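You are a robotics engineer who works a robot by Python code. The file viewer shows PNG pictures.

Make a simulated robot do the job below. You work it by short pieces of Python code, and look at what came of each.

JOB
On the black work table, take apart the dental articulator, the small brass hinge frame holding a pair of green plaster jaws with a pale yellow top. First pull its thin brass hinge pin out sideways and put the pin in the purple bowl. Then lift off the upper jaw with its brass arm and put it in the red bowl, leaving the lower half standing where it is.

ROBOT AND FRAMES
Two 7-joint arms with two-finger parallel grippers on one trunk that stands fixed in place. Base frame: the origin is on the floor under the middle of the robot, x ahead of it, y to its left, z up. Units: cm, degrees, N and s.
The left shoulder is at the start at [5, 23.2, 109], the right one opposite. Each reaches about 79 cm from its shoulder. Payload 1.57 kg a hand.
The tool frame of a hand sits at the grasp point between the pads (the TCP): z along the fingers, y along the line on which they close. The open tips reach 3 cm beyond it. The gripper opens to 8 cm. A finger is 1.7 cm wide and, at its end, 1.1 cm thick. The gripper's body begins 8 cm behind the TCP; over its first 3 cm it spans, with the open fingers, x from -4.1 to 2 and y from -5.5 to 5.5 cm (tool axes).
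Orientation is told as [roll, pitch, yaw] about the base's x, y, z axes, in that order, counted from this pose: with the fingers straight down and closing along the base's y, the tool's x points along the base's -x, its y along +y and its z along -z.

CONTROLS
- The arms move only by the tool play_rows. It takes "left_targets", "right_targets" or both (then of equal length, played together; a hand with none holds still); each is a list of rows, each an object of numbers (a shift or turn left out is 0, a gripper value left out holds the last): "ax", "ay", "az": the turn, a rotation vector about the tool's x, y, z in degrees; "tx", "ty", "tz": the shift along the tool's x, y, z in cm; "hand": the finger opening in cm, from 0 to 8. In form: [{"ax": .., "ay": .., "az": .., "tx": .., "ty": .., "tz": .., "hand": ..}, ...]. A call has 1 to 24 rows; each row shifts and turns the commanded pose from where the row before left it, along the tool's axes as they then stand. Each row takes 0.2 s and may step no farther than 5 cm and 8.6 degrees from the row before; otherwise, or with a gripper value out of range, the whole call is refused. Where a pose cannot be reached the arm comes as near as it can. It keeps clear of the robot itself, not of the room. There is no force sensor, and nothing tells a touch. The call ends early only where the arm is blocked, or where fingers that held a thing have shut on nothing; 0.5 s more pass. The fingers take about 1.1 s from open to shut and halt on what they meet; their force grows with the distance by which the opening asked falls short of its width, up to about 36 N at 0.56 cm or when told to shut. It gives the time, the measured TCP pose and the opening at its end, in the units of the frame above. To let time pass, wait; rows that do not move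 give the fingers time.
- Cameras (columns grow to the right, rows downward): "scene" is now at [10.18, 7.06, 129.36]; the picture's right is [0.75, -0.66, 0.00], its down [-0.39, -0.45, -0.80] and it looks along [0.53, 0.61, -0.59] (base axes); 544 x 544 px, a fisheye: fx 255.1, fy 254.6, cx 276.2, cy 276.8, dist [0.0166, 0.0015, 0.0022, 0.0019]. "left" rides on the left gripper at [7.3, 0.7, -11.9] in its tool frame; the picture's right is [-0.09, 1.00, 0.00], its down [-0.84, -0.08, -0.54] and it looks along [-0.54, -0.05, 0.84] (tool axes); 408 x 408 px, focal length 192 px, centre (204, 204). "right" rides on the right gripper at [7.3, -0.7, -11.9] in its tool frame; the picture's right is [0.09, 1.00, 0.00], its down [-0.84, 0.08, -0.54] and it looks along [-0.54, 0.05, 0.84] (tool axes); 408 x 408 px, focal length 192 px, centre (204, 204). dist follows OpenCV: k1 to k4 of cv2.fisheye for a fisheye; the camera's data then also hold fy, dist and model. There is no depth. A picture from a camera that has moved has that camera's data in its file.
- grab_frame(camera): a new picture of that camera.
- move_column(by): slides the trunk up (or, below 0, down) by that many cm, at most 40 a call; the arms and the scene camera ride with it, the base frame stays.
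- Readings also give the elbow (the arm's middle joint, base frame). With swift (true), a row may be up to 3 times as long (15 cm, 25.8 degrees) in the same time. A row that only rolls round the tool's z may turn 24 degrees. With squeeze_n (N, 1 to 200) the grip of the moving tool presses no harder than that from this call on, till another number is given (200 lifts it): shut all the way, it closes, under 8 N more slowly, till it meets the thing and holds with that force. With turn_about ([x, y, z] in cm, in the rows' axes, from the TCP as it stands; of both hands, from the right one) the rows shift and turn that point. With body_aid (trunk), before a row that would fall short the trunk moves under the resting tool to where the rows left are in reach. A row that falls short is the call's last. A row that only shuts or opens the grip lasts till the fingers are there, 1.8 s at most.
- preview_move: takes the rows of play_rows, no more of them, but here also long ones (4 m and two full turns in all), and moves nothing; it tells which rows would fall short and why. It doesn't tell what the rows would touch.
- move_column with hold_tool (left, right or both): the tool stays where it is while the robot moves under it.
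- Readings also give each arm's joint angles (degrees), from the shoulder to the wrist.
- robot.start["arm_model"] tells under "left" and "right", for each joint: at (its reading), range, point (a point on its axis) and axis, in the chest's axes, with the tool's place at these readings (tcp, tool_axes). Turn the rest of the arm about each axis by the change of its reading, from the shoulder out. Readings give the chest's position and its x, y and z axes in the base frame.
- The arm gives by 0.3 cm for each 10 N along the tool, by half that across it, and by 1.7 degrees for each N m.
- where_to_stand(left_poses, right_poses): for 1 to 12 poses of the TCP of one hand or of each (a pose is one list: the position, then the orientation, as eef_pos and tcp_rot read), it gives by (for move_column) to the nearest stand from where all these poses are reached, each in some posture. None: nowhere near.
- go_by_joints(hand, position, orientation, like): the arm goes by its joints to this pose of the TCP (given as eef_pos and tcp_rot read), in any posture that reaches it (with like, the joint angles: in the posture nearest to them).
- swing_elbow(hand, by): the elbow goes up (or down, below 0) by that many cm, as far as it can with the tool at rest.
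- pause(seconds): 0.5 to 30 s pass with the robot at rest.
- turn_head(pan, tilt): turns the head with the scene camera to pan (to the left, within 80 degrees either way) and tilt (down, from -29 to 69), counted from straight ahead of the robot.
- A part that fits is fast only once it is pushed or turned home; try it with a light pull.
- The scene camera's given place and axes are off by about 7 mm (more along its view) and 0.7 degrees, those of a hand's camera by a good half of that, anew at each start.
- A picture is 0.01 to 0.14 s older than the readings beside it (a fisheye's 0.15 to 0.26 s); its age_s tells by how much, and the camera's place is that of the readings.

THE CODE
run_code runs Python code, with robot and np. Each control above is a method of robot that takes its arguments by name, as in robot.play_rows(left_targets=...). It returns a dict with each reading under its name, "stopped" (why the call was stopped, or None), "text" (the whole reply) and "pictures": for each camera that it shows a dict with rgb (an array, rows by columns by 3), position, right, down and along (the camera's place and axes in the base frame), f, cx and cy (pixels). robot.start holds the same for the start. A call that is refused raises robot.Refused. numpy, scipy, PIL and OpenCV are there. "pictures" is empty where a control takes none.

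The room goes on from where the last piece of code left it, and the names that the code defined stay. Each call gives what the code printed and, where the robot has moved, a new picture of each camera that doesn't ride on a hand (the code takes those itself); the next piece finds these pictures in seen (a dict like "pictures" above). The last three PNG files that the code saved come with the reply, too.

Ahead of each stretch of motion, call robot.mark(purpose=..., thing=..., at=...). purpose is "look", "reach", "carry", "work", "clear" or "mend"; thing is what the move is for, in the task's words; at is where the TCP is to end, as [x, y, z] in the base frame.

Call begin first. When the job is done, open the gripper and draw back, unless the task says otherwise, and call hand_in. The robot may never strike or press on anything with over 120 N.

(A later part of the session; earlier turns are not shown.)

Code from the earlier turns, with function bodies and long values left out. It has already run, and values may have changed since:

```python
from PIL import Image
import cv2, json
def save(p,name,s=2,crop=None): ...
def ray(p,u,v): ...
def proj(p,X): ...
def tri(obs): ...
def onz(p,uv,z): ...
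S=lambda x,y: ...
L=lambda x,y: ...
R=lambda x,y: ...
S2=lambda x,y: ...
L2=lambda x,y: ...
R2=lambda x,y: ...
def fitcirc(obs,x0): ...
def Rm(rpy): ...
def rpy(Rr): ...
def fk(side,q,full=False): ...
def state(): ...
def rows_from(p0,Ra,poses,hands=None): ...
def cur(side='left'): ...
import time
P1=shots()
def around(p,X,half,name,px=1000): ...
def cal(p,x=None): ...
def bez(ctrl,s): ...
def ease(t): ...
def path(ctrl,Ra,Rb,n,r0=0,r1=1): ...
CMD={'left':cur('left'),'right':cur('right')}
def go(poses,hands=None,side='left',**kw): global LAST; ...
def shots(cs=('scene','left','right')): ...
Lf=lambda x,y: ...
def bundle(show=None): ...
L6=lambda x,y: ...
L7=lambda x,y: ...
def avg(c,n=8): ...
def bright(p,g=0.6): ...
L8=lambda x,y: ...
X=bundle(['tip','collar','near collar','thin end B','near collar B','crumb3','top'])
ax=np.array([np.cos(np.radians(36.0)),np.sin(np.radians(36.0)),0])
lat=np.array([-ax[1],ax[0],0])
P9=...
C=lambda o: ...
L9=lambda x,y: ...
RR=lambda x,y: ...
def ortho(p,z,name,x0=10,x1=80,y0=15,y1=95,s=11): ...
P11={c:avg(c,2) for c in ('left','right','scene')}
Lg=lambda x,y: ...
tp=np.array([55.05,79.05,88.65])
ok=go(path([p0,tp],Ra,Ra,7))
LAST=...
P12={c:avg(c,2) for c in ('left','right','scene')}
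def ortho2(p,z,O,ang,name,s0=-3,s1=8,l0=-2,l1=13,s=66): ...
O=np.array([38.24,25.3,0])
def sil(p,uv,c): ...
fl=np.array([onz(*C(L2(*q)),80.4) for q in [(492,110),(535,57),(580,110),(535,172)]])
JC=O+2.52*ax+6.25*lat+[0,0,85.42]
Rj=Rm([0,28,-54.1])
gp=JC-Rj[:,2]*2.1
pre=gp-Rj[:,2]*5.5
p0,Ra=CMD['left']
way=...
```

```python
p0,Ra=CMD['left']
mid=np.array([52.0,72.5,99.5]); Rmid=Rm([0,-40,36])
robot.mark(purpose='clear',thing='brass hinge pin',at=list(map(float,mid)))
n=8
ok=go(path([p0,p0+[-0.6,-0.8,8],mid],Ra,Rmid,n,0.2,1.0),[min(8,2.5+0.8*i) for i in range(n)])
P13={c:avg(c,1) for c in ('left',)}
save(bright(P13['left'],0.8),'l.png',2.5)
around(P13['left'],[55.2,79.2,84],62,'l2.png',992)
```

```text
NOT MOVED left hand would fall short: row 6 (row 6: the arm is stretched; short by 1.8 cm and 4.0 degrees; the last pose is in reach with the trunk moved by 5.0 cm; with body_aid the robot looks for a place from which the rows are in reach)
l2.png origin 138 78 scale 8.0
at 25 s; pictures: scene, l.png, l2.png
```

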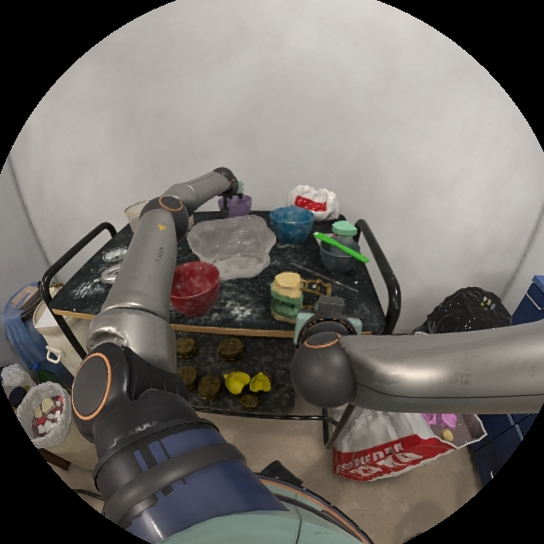

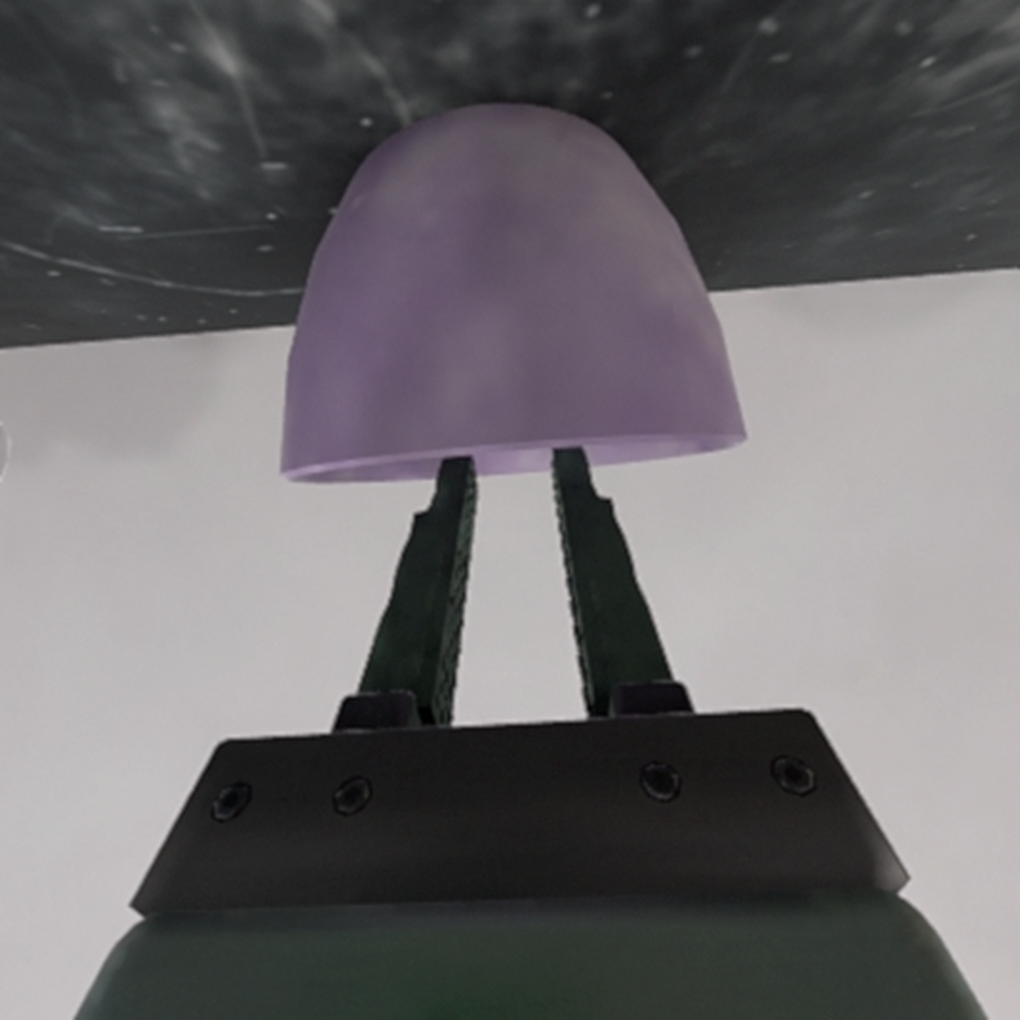

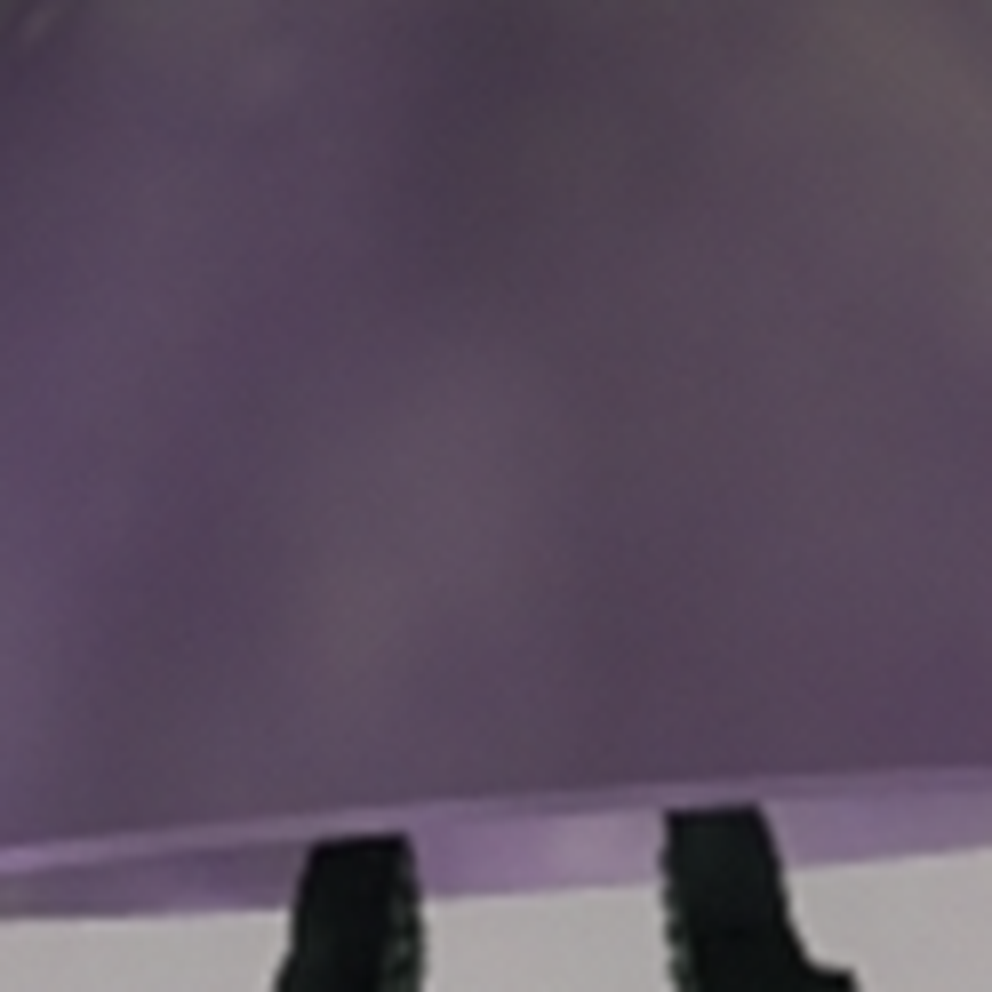

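```python
p0,Ra=CMD['left']
mid=np.array([50.3,71.0,98.5]); Rmid=Rm([0,-47,42])
robot.mark(purpose='clear',thing='brass hinge pin',at=list(map(float,mid)))
n=7
ps=path([p0,p0+[-1.0,-1.3,7.5],mid],Ra,Rmid,n,0.35,1.0)
print([round(float(np.linalg.norm(p-21*Rn[:,2]-[5,23.2,94.1])),1) for p,Rn in ps])
ok=go(ps,[min(8,2.5+0.8*i) for i in range(n)])
P13={c:avg(c,1) for c in ('left',)}
save(bright(P13['left'],0.8),'l.png',2.5)
around(P13['left'],[55.2,79.2,84],62,'l2.png',992)
```

```text
[56.8, 56.3, 55.7, 55.2, 54.8, 54.3, 53.9]
stopped None t 26.9 cmd [50.3 71.  98.5] [  0. -47.  42.] is [50.37, 70.96, 98.4] [0.1, -47.1, 41.9] w 7.3 q [-30.7, 117.6, 32.1, 51.7, 92.3, -59.1, 23.4] elbow [13.89, 48.71, 105.65] chest [-0.02, 0.05, 94.13]
l2.png origin 160 44 scale 8.0
at 27 s; pictures: scene, l.png, l2.png
```

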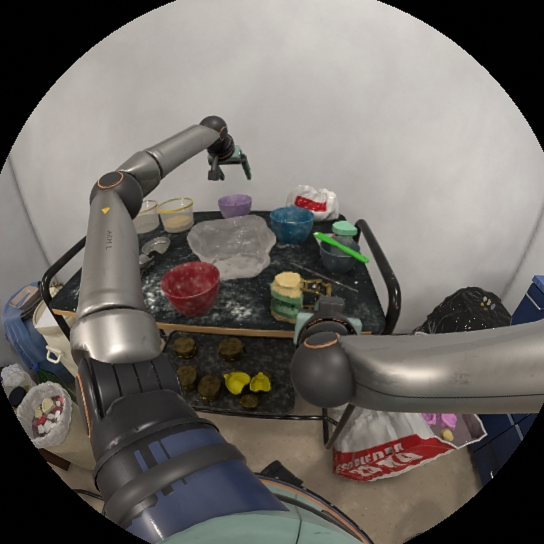

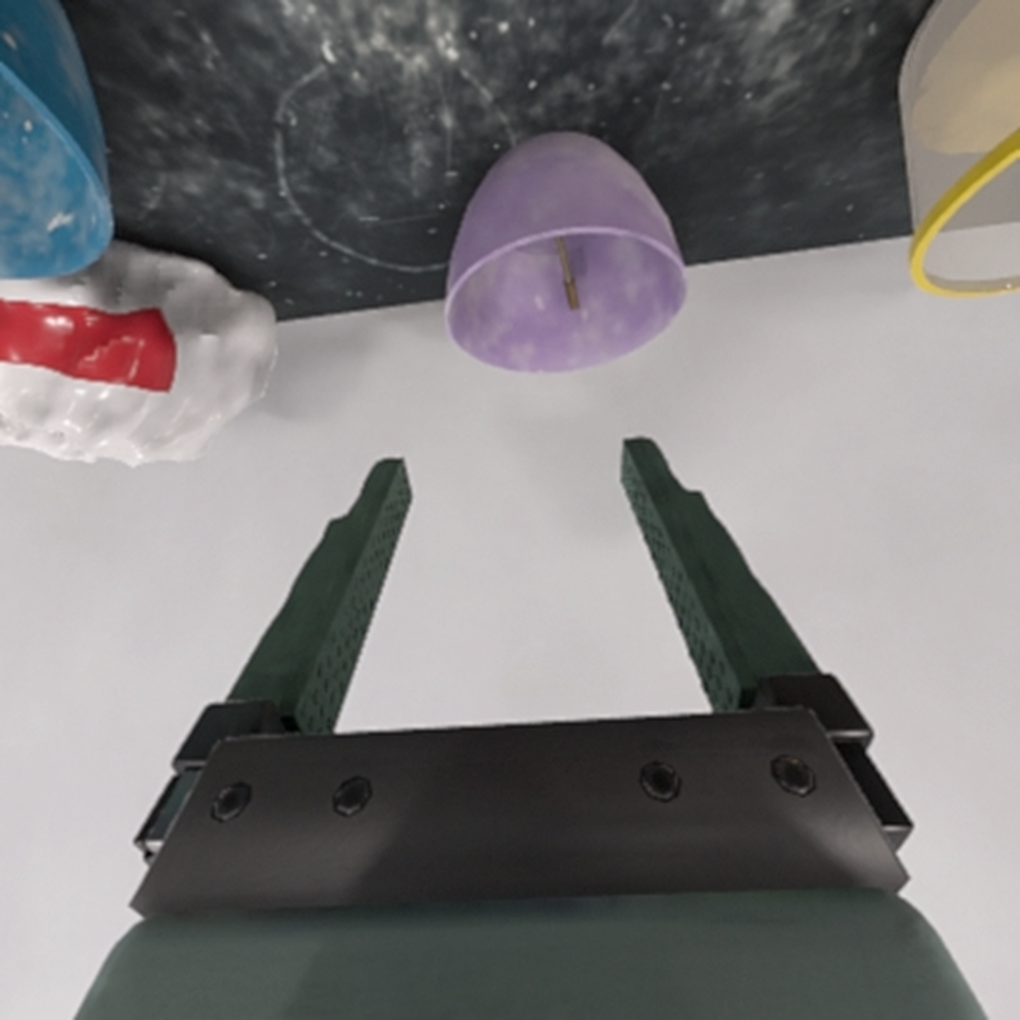

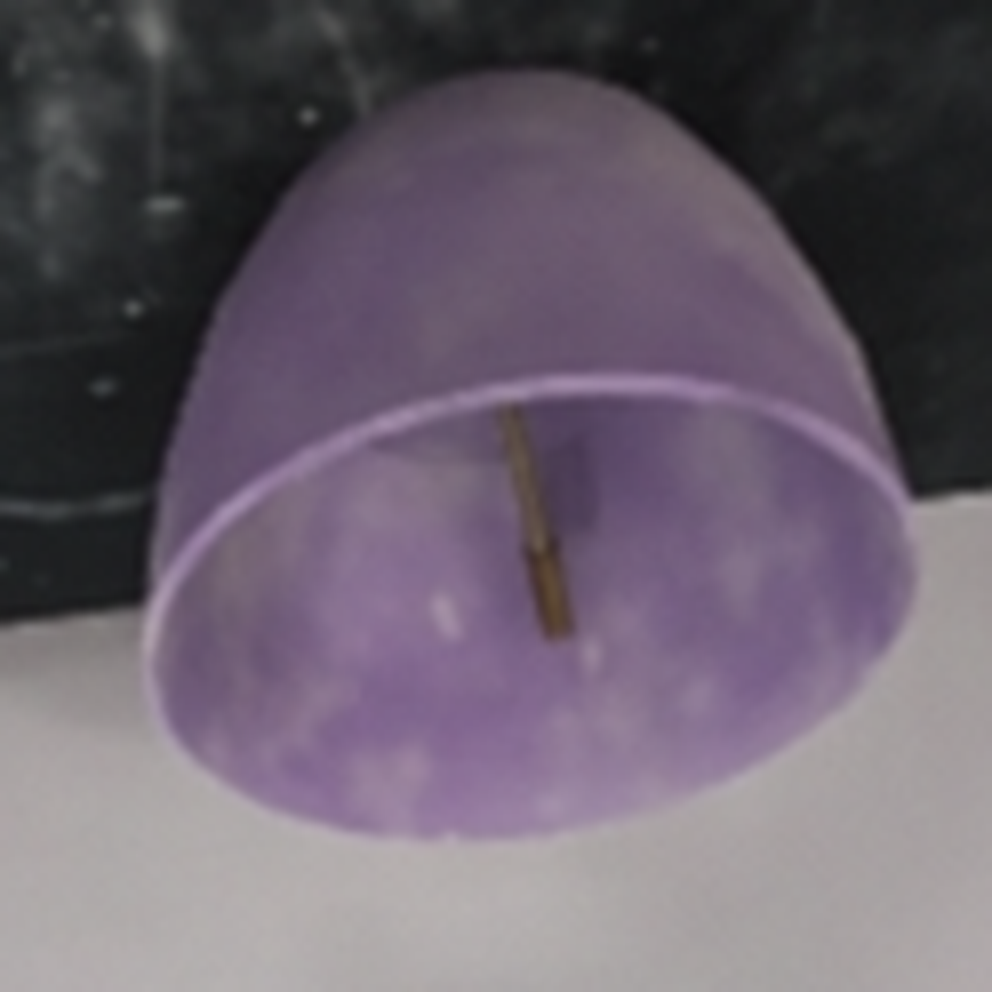

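```python
p0,Ra=CMD['left']
pre=gp+[0,0,5.0]
robot.mark(purpose='reach',thing='upper jaw with its brass arm',at=list(map(float,gp)))
n=20
ps=path([p0,[45,56,101],pre+[0.8,2.5,7],pre],Ra,Rj,n,0,0.97)
ok=go(ps,[8]*n)
P14={c:avg(c,2) for c in ('left','right','scene')}
save(bright(P14['left'],0.8),'l.png',2.5)
ortho2(cal(P14['left']),85.9,[38.24,25.3],35.9,'o1.png')
save(bright(P14['right'],0.7),'r.png',4,(160,100,408,300)); Image.open('r.png').rotate(180).save('r.png')
print(LAST['right_eef_pos'],LAST['right_width'])
```

```text
stopped None t 31.4 cmd [37.18 31.04 92.27] [  0.   28.  -54.1] is [37.25, 31.06, 92.25] [-0.1, 28.0, -54.1] w 8.0 q [-32.9, 144.2, 41.8, 96.8, 124.6, -107.8, -17.0] elbow [19.47, 39.21, 113.89] chest [-0.03, 0.05, 94.13]
[36.19, 23.68, 86.23] 1.2
at 31 s; pictures: scene, l.png, o1.png, r.png
```

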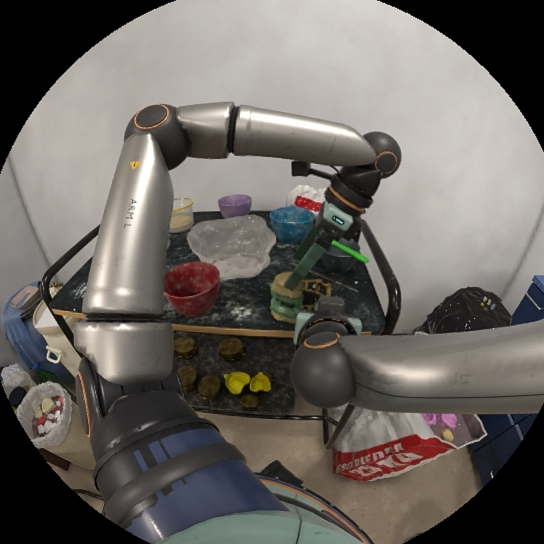

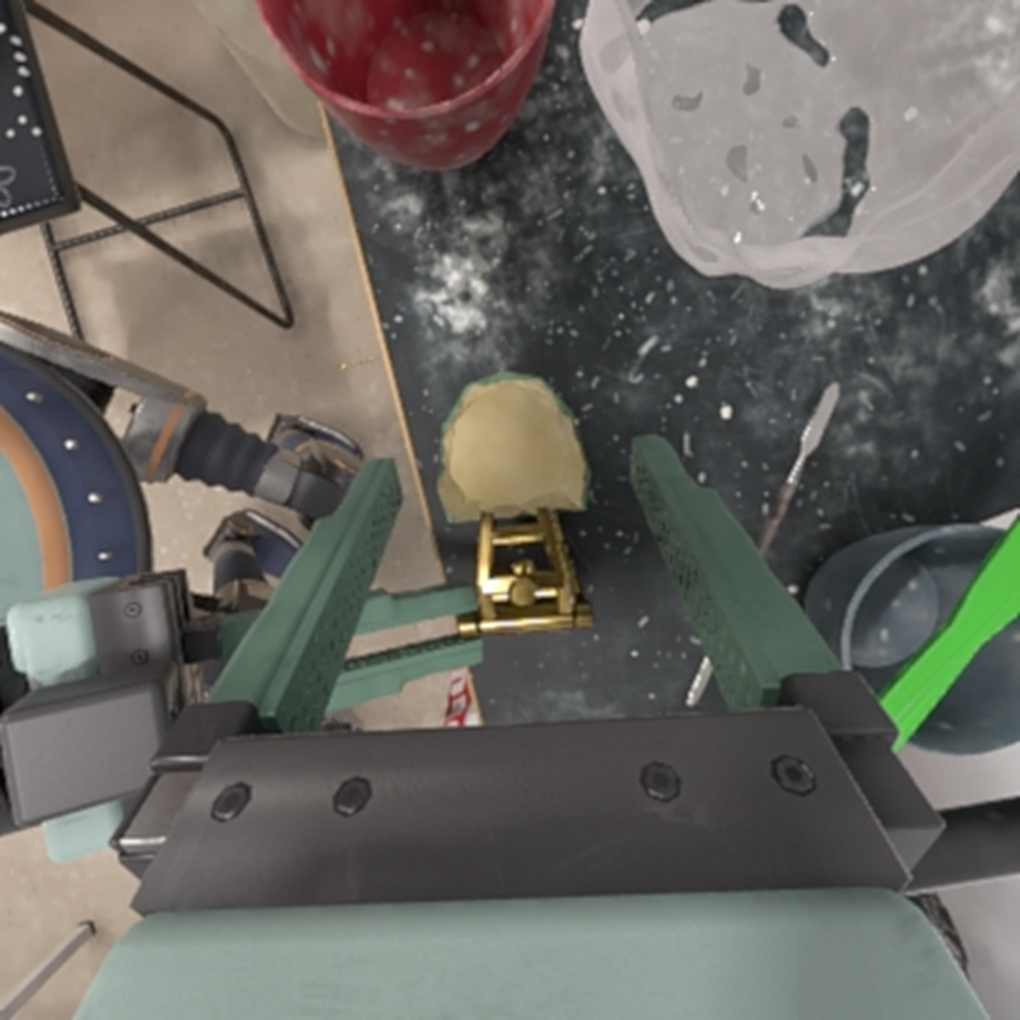

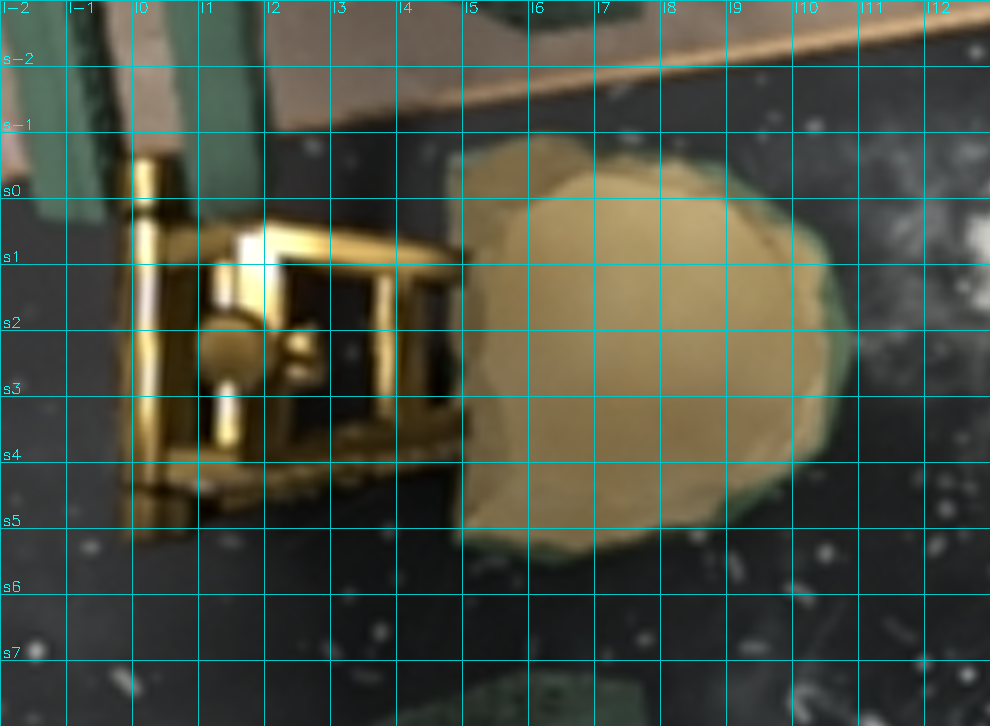

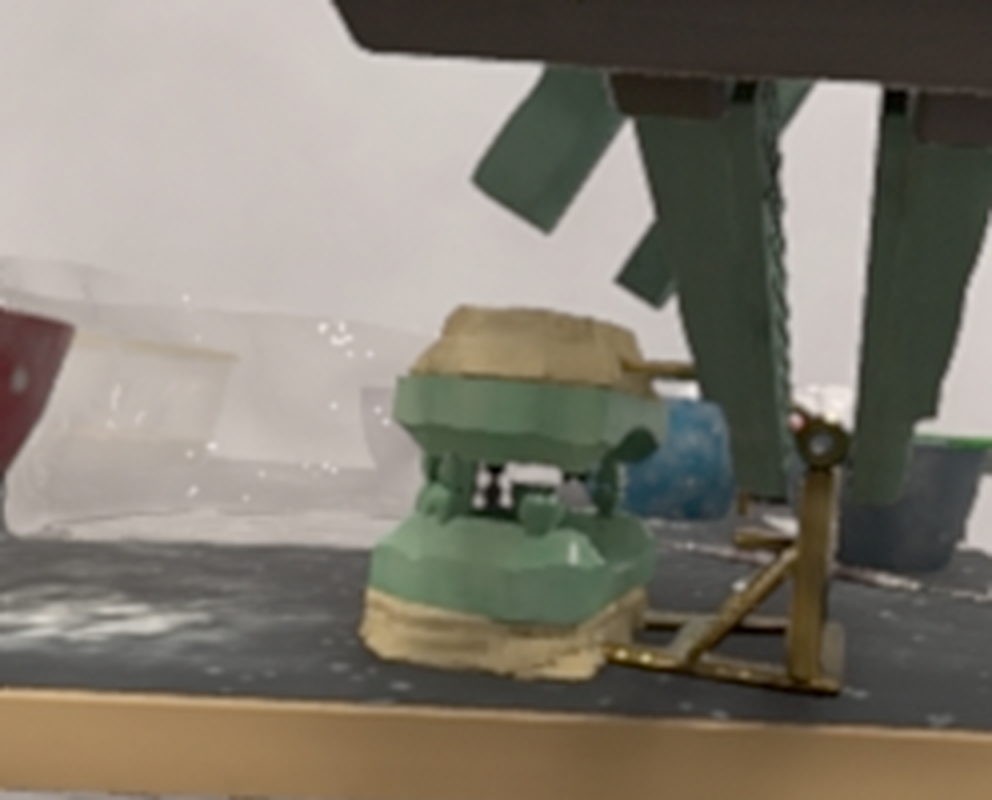

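```python
pt,Rt=cur()
ys=[]
for q in [(393,460),(633,437)]:
    o,d=ray(cal(P14['left']),q[0]/2.5,q[1]/2.5); ot=Rt.T@(o-pt); dt=Rt.T@d; F=ot+dt*(3-ot[2])/dt[2]; print(F); ys.append(F[1])
JC=O+(2.29-np.mean(ys))*ax+6.4*lat+[0,0,85.42]
gp=JC-Rj[:,2]*2.0; print(JC,gp)
p0,Ra=CMD['left']
robot.mark(purpose='reach',thing='upper jaw with its brass arm',at=list(map(float,gp)))
ok=go(path([p0,gp+[0,0,2.5],gp],Ra,Rj,6))
P15={c:avg(c,2) for c in ('left','right')}
save(bright(P15['left'],0.8),'l.png',5,(105,110,305,310))
save(bright(P15['right'],0.7),'r.png',4,(160,100,408,300)); Image.open('r.png').rotate(180).save('r.png')
```

```text
[ 0.89 -4.14  3.  ]
[0.97 3.95 3.  ]
[36.41 31.88 85.42] [36.96 31.12 87.19]
stopped None t 33.0 cmd [36.96 31.12 87.19] [ -0.   28.  -54.1] is [36.91, 31.14, 87.15] [-0.1, 28.0, -54.1] w 8.0 q [-36.5, 142.8, 39.6, 102.3, 121.9, -101.0, -13.2] elbow [20.75, 39.84, 112.5] chest [-0.03, 0.05, 94.13]
at 33 s; pictures: scene, l.png, r.png
```

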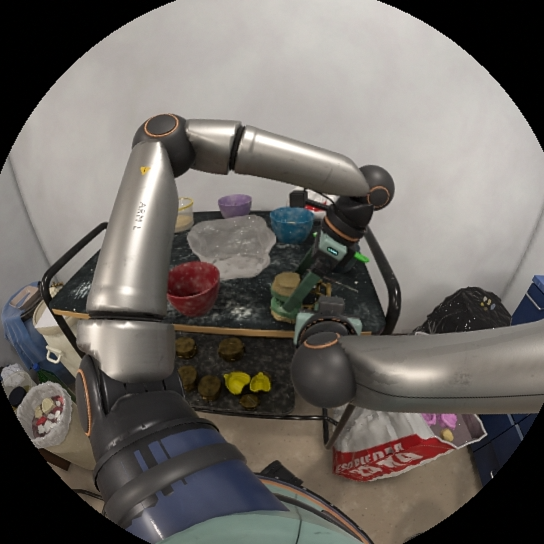

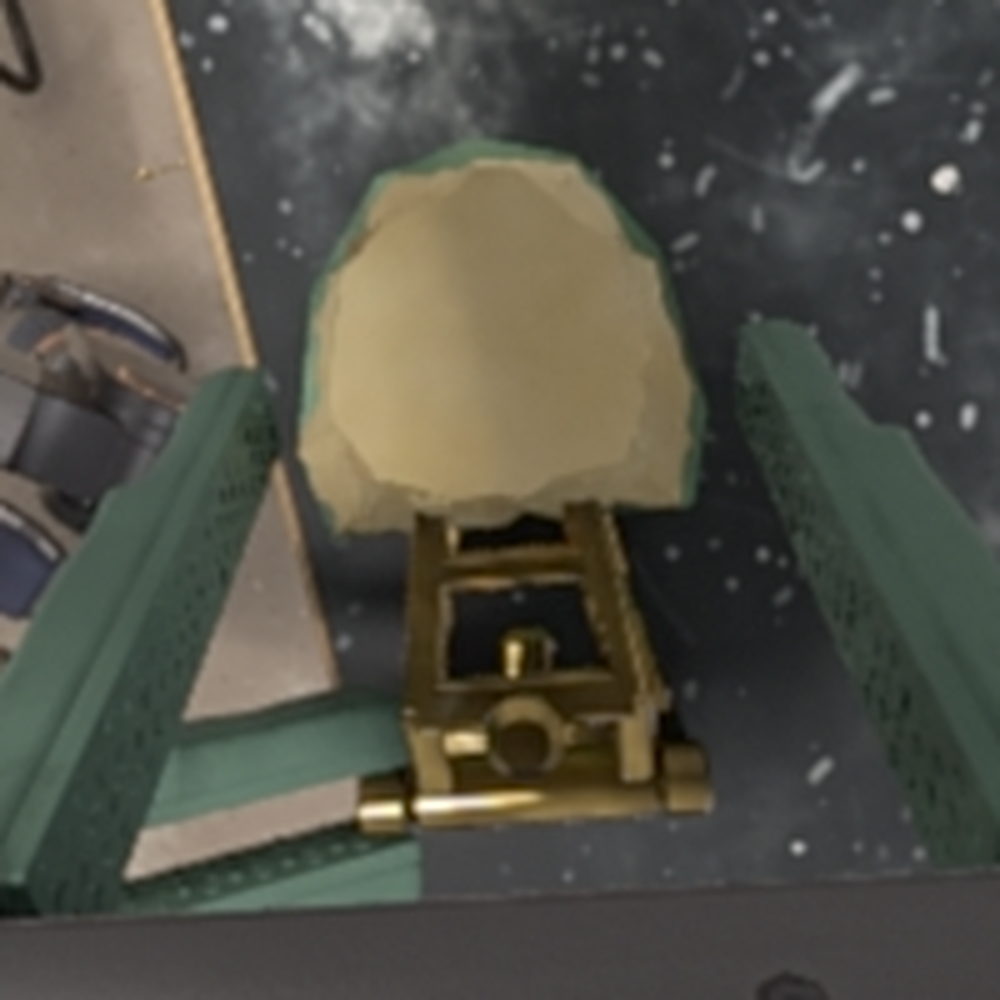

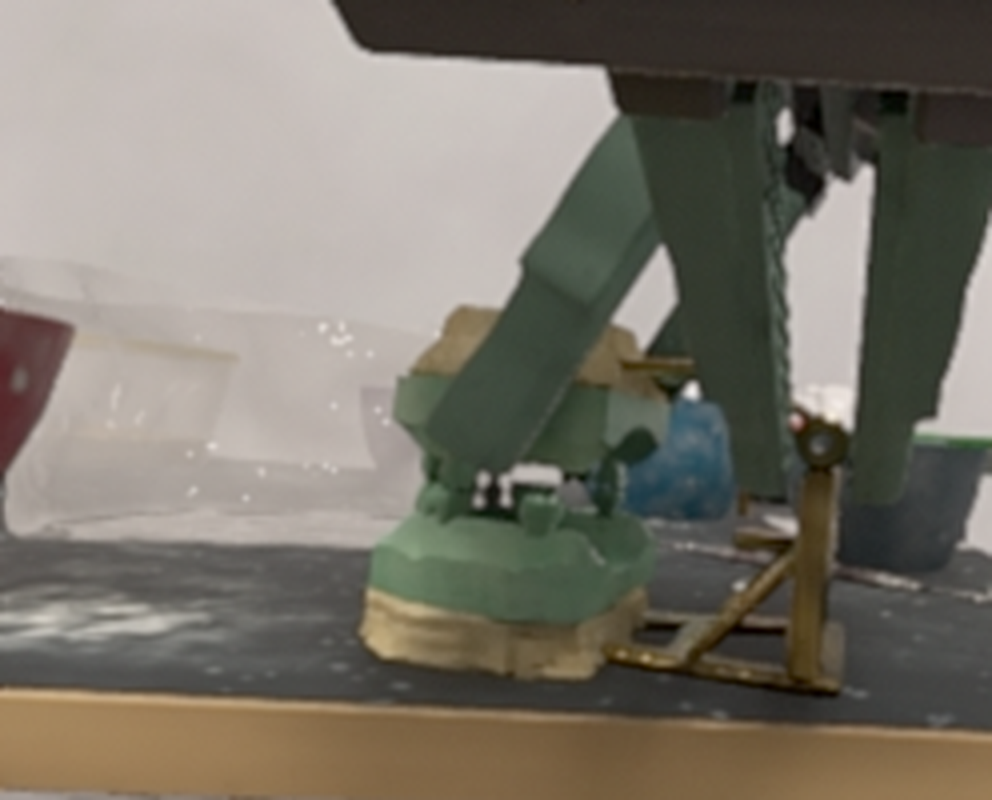

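```python
LAST=robot.play_rows(left_targets=[{'hand':0}],squeeze_n=22); print(LAST['stopped'],LAST['left_width'],LAST['left_eef_pos'],LAST['left_tcp_rot'])
GRASP=cur()
P16={c:avg(c,1) for c in ('left','right')}
save(bright(P16['left'],0.8),'l1.png',5,(105,110,305,310))
if 5.8<LAST['left_width']<6.9:
    p0,Ra=CMD['left']; tp=p0+[0,0,3.5]
    robot.mark(purpose='carry',thing='upper jaw with its brass arm',at=[22.4,47.1,86.0])
    go([(p0+[0,0,h],Ra) for h in (0.25,0.75,1.5,2.5,3.5)])
    P17={c:avg(c,1) for c in ('left','right')}
    save(bright(P17['left'],0.8),'l.png',2.5)
    save(bright(P17['right'],0.7),'r.png',4,(160,100,408,300)); Image.open('r.png').rotate(180).save('r.png')
```

```text
None 6.42 [36.9, 31.14, 87.13] [-0.1, 28.0, -54.1]
stopped None t 35.4 cmd [36.96 31.12 90.69] [ -0.   28.  -54.1] is [37.14, 30.98, 90.47] [-0.3, 27.4, -54.2] w 6.47 q [-34.3, 143.2, 41.9, 99.0, 123.8, -105.6, -15.2] elbow [19.98, 39.76, 113.35] chest [-0.01, 0.07, 94.11]
at 35 s; pictures: scene, l1.png, l.png, r.png
```

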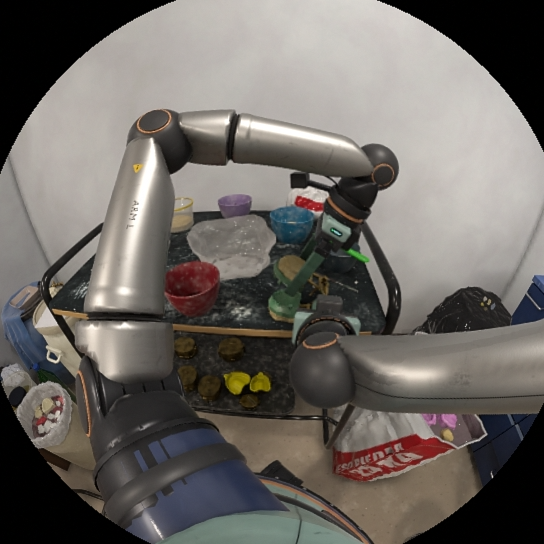

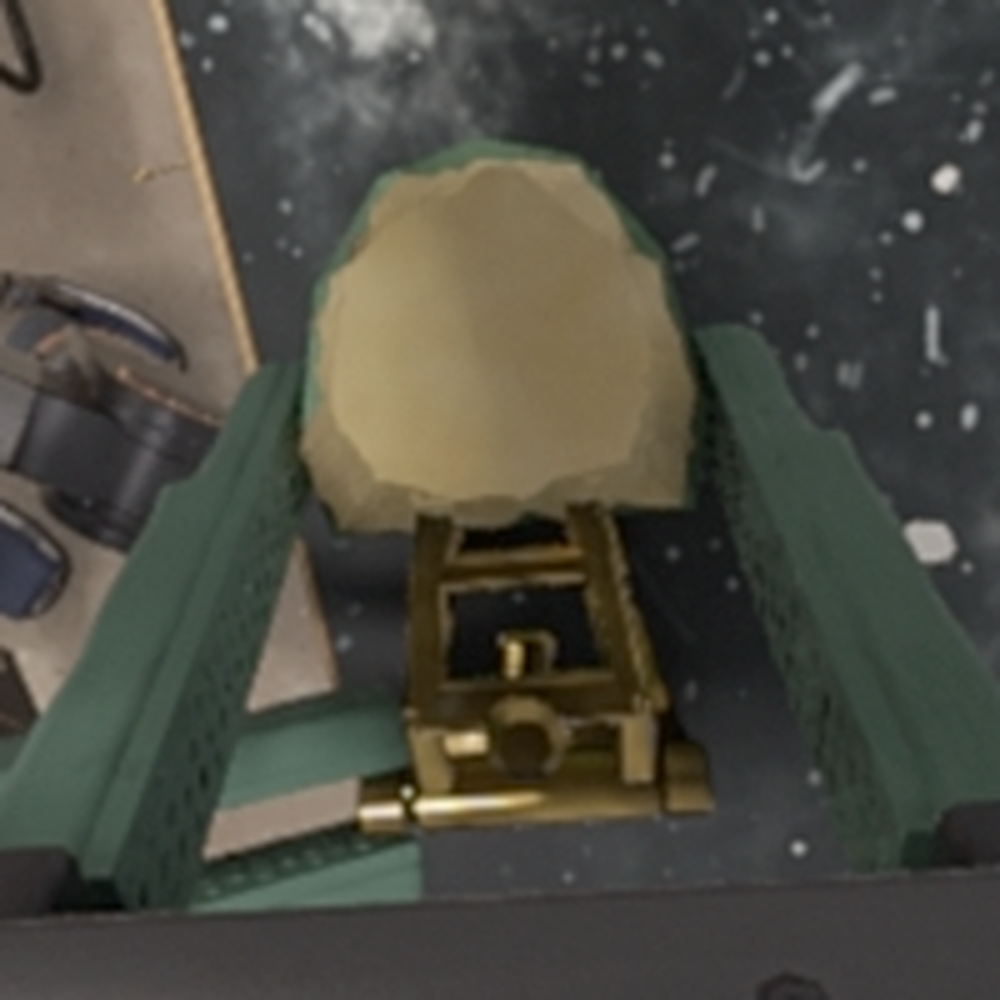

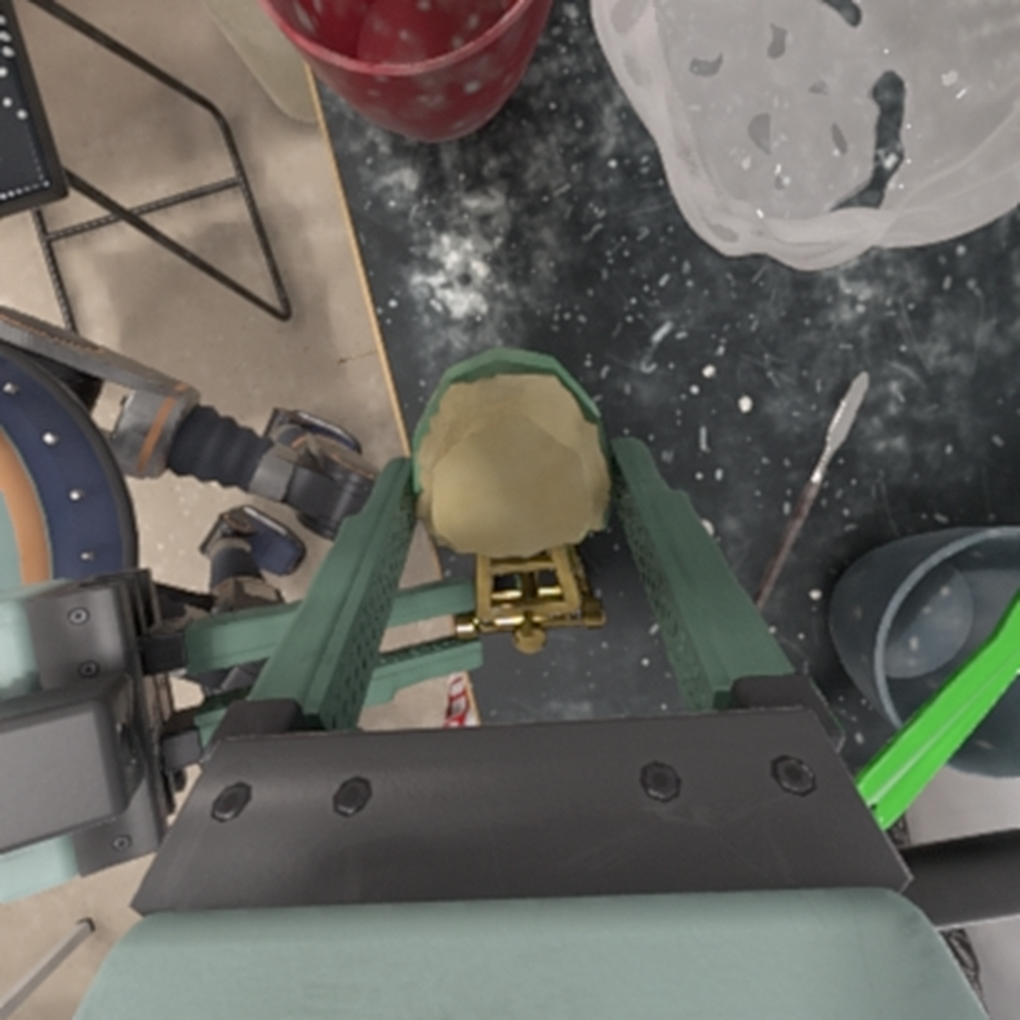

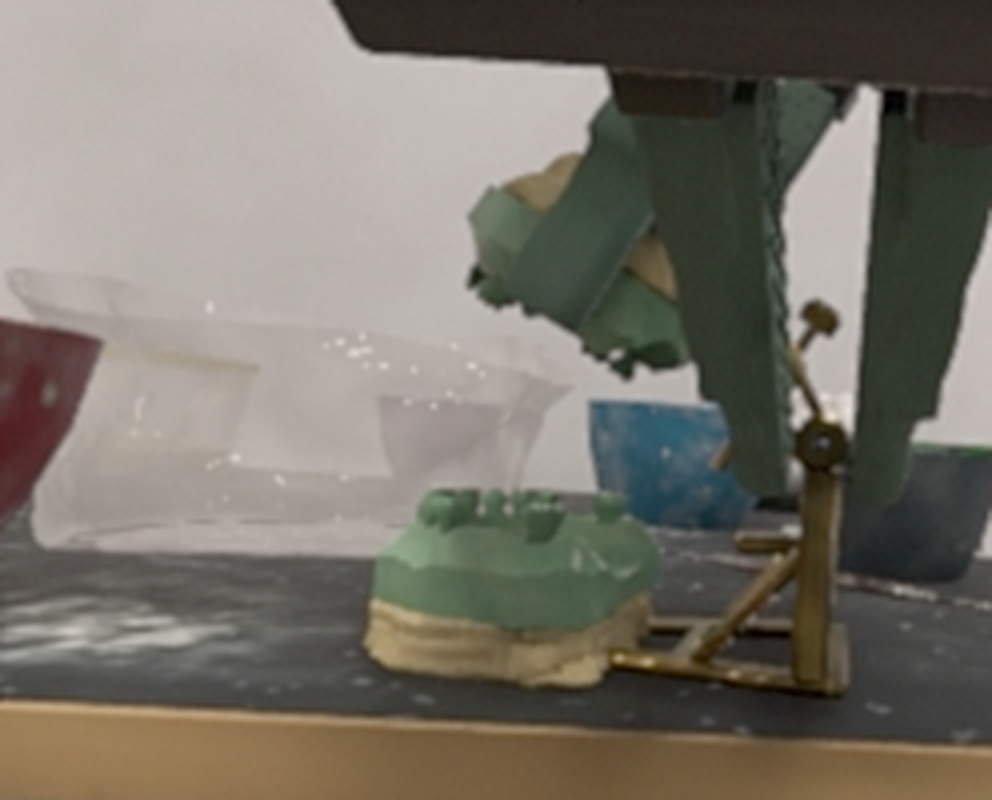

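```python
print(LAST['text'])
P17={c:avg(c,5) for c in ('left','right','scene')}
save(bright(P17['left'],0.7),'l.png',11,(160,195,250,285))
save(bright(P17['right'],0.6),'r.png',11,(165,145,255,235)); Image.open('r.png').rotate(180).save('r.png')
save(bright(P17['scene'],0.7),'s.png',11,(260,240,350,330))
```

```text
t: 35.4
left_eef_pos: [37.14, 30.98, 90.47]
left_tcp_rot: [-0.3, 27.4, -54.2]
left_width: 6.47
left_joint angles: [-34.3, 143.2, 41.9, 99.0, 123.8, -105.6, -15.2]
left_elbow: [19.98, 39.76, 113.35]
right_eef_pos: [35.83, 24.22, 86.49]
right_tcp_rot: [0.6, -62.4, 36.9]
right_width: 1.19
right_joint angles: [123.4, -18.4, -103.3, 102.4, -132.2, 62.8, -71.0]
right_elbow: [28.08, -11.88, 108.33]
left joints allow a turn about the tool's z of: [160.0, -190.0]
trunk travel left (down, up): [-10.8, 33.5]
chest position: [-0.01, 0.07, 94.11]
chest axes: [[1.0, 0.0, -0.0003], [0.0, 1.0, -0.0003], [0.0003, 0.0003, 1.0]]
head pan, tilt: [48.8, 36.4]
at 35 s; pictures: l.png, r.png, s.png
```

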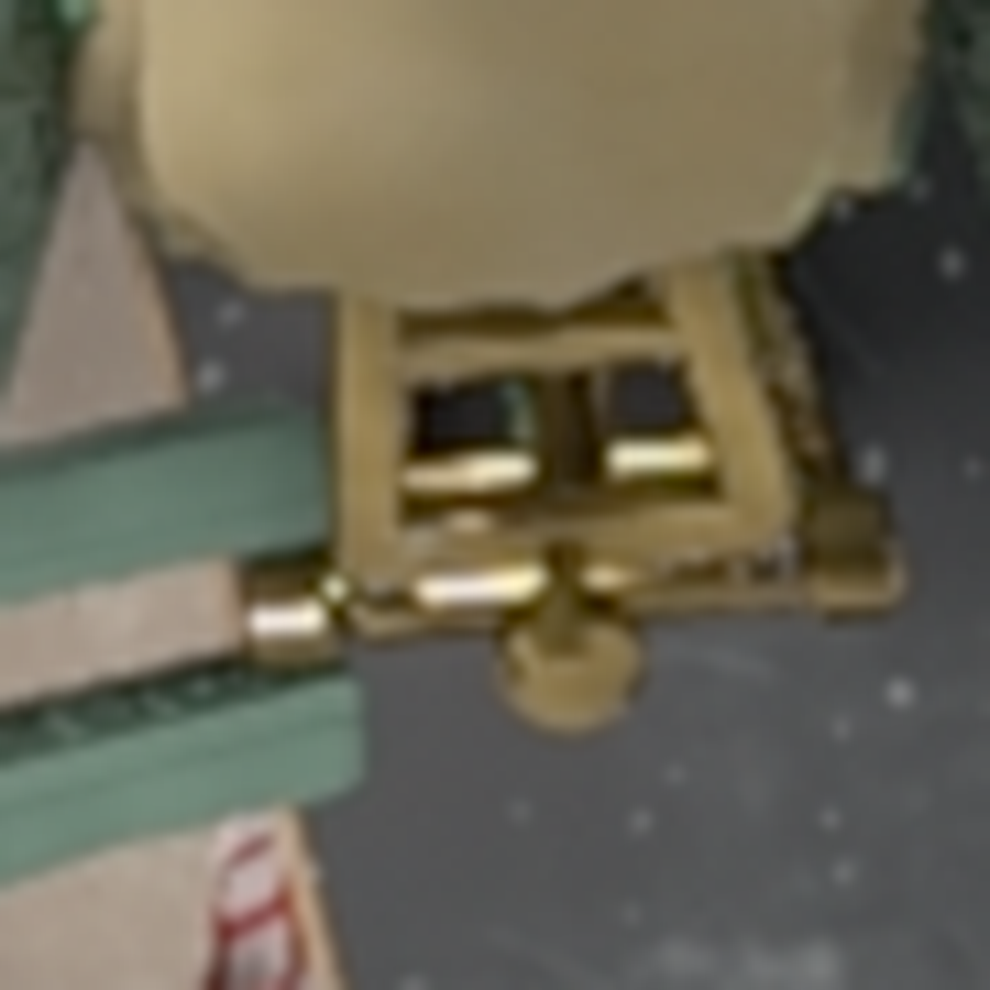

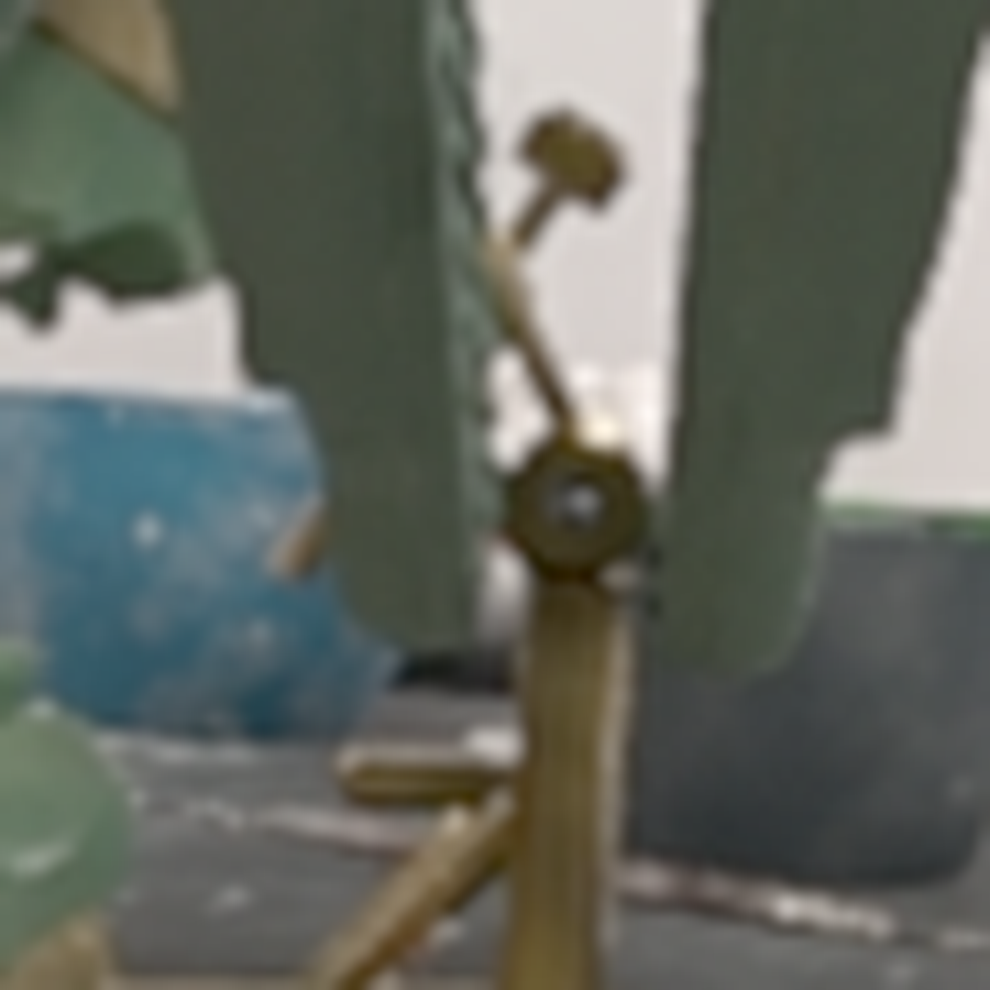

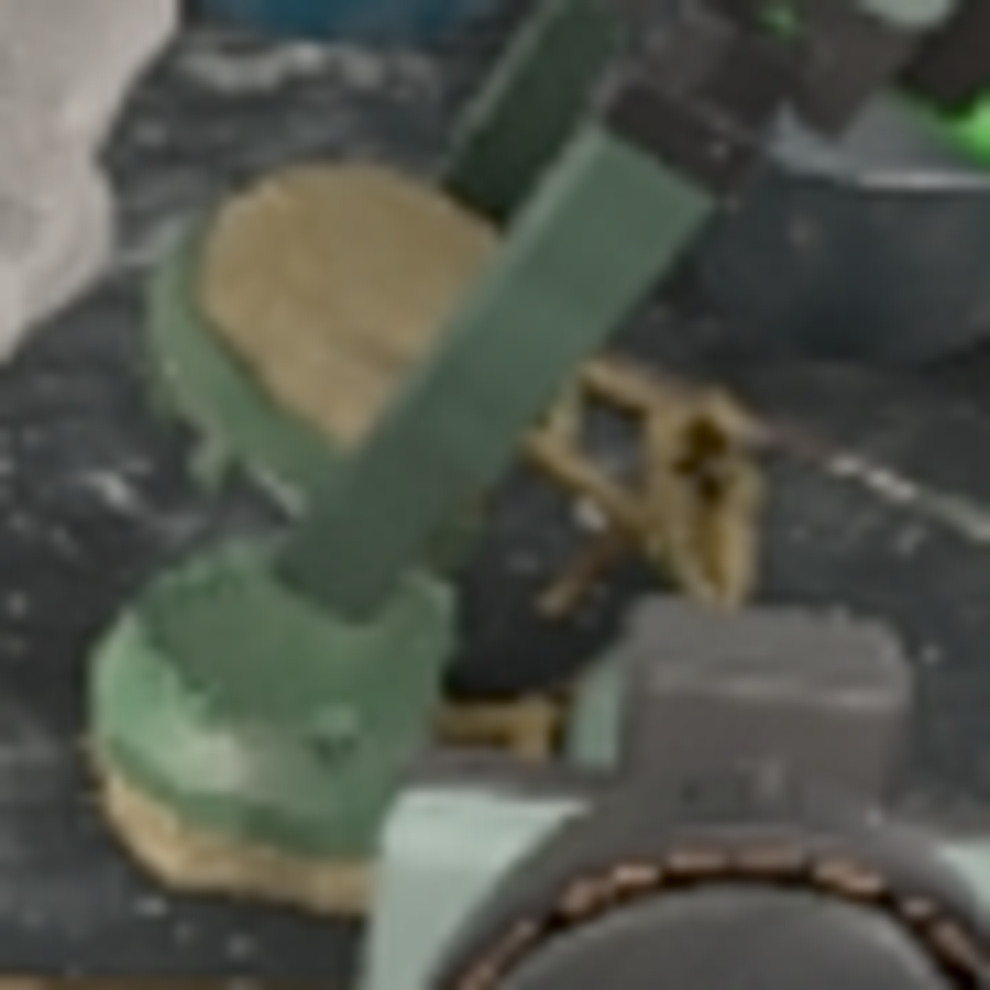

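```python
p0,Ra=CMD['left']
robot.mark(purpose='mend',thing='upper jaw with its brass arm',at=list(map(float,gp)))
go([(gp+[0,0,h],Ra) for h in (2.9,2.0,1.1,0.45,0.1)])
print(LAST['right_eef_pos'],LAST['right_width'])
p0,Ra=CMD['right']; tp=p0-Ra[:,2]*0.5
robot.mark(purpose='clear',thing='lower half of the articulator',at=list(map(float,p0)))
LAST=robot.play_rows(right_targets=[{'hand':2.4}]); print(LAST['right_eef_pos'],LAST['right_width'],LAST['left_eef_pos'],LAST['left_width'])
P18={c:avg(c,3) for c in ('left','right')}
save(bright(P18['left'],0.8),'l.png',5,(105,110,305,310))
save(bright(P18['left'],0.7),'l2.png',11,(160,215,250,305))
save(bright(P18['right'],0.7),'r.png',4,(160,100,408,300)); Image.open('r.png').rotate(180).save('r.png')
```

```text
stopped None t 36.6 cmd [36.96 31.12 87.29] [ -0.   28.  -54.1] is [36.98, 31.21, 87.32] [0.0, 28.0, -54.2] w 6.47 q [-36.8, 142.5, 40.3, 102.0, 121.6, -101.6, -13.2] elbow [20.7, 40.18, 112.6] chest [-0.04, 0.05, 94.11]
[36.08, 23.71, 86.13] 1.19
[36.05, 23.78, 86.19] 2.42 [37.01, 31.16, 87.3] 6.44
at 37 s; pictures: scene, l.png, l2.png, r.png
```

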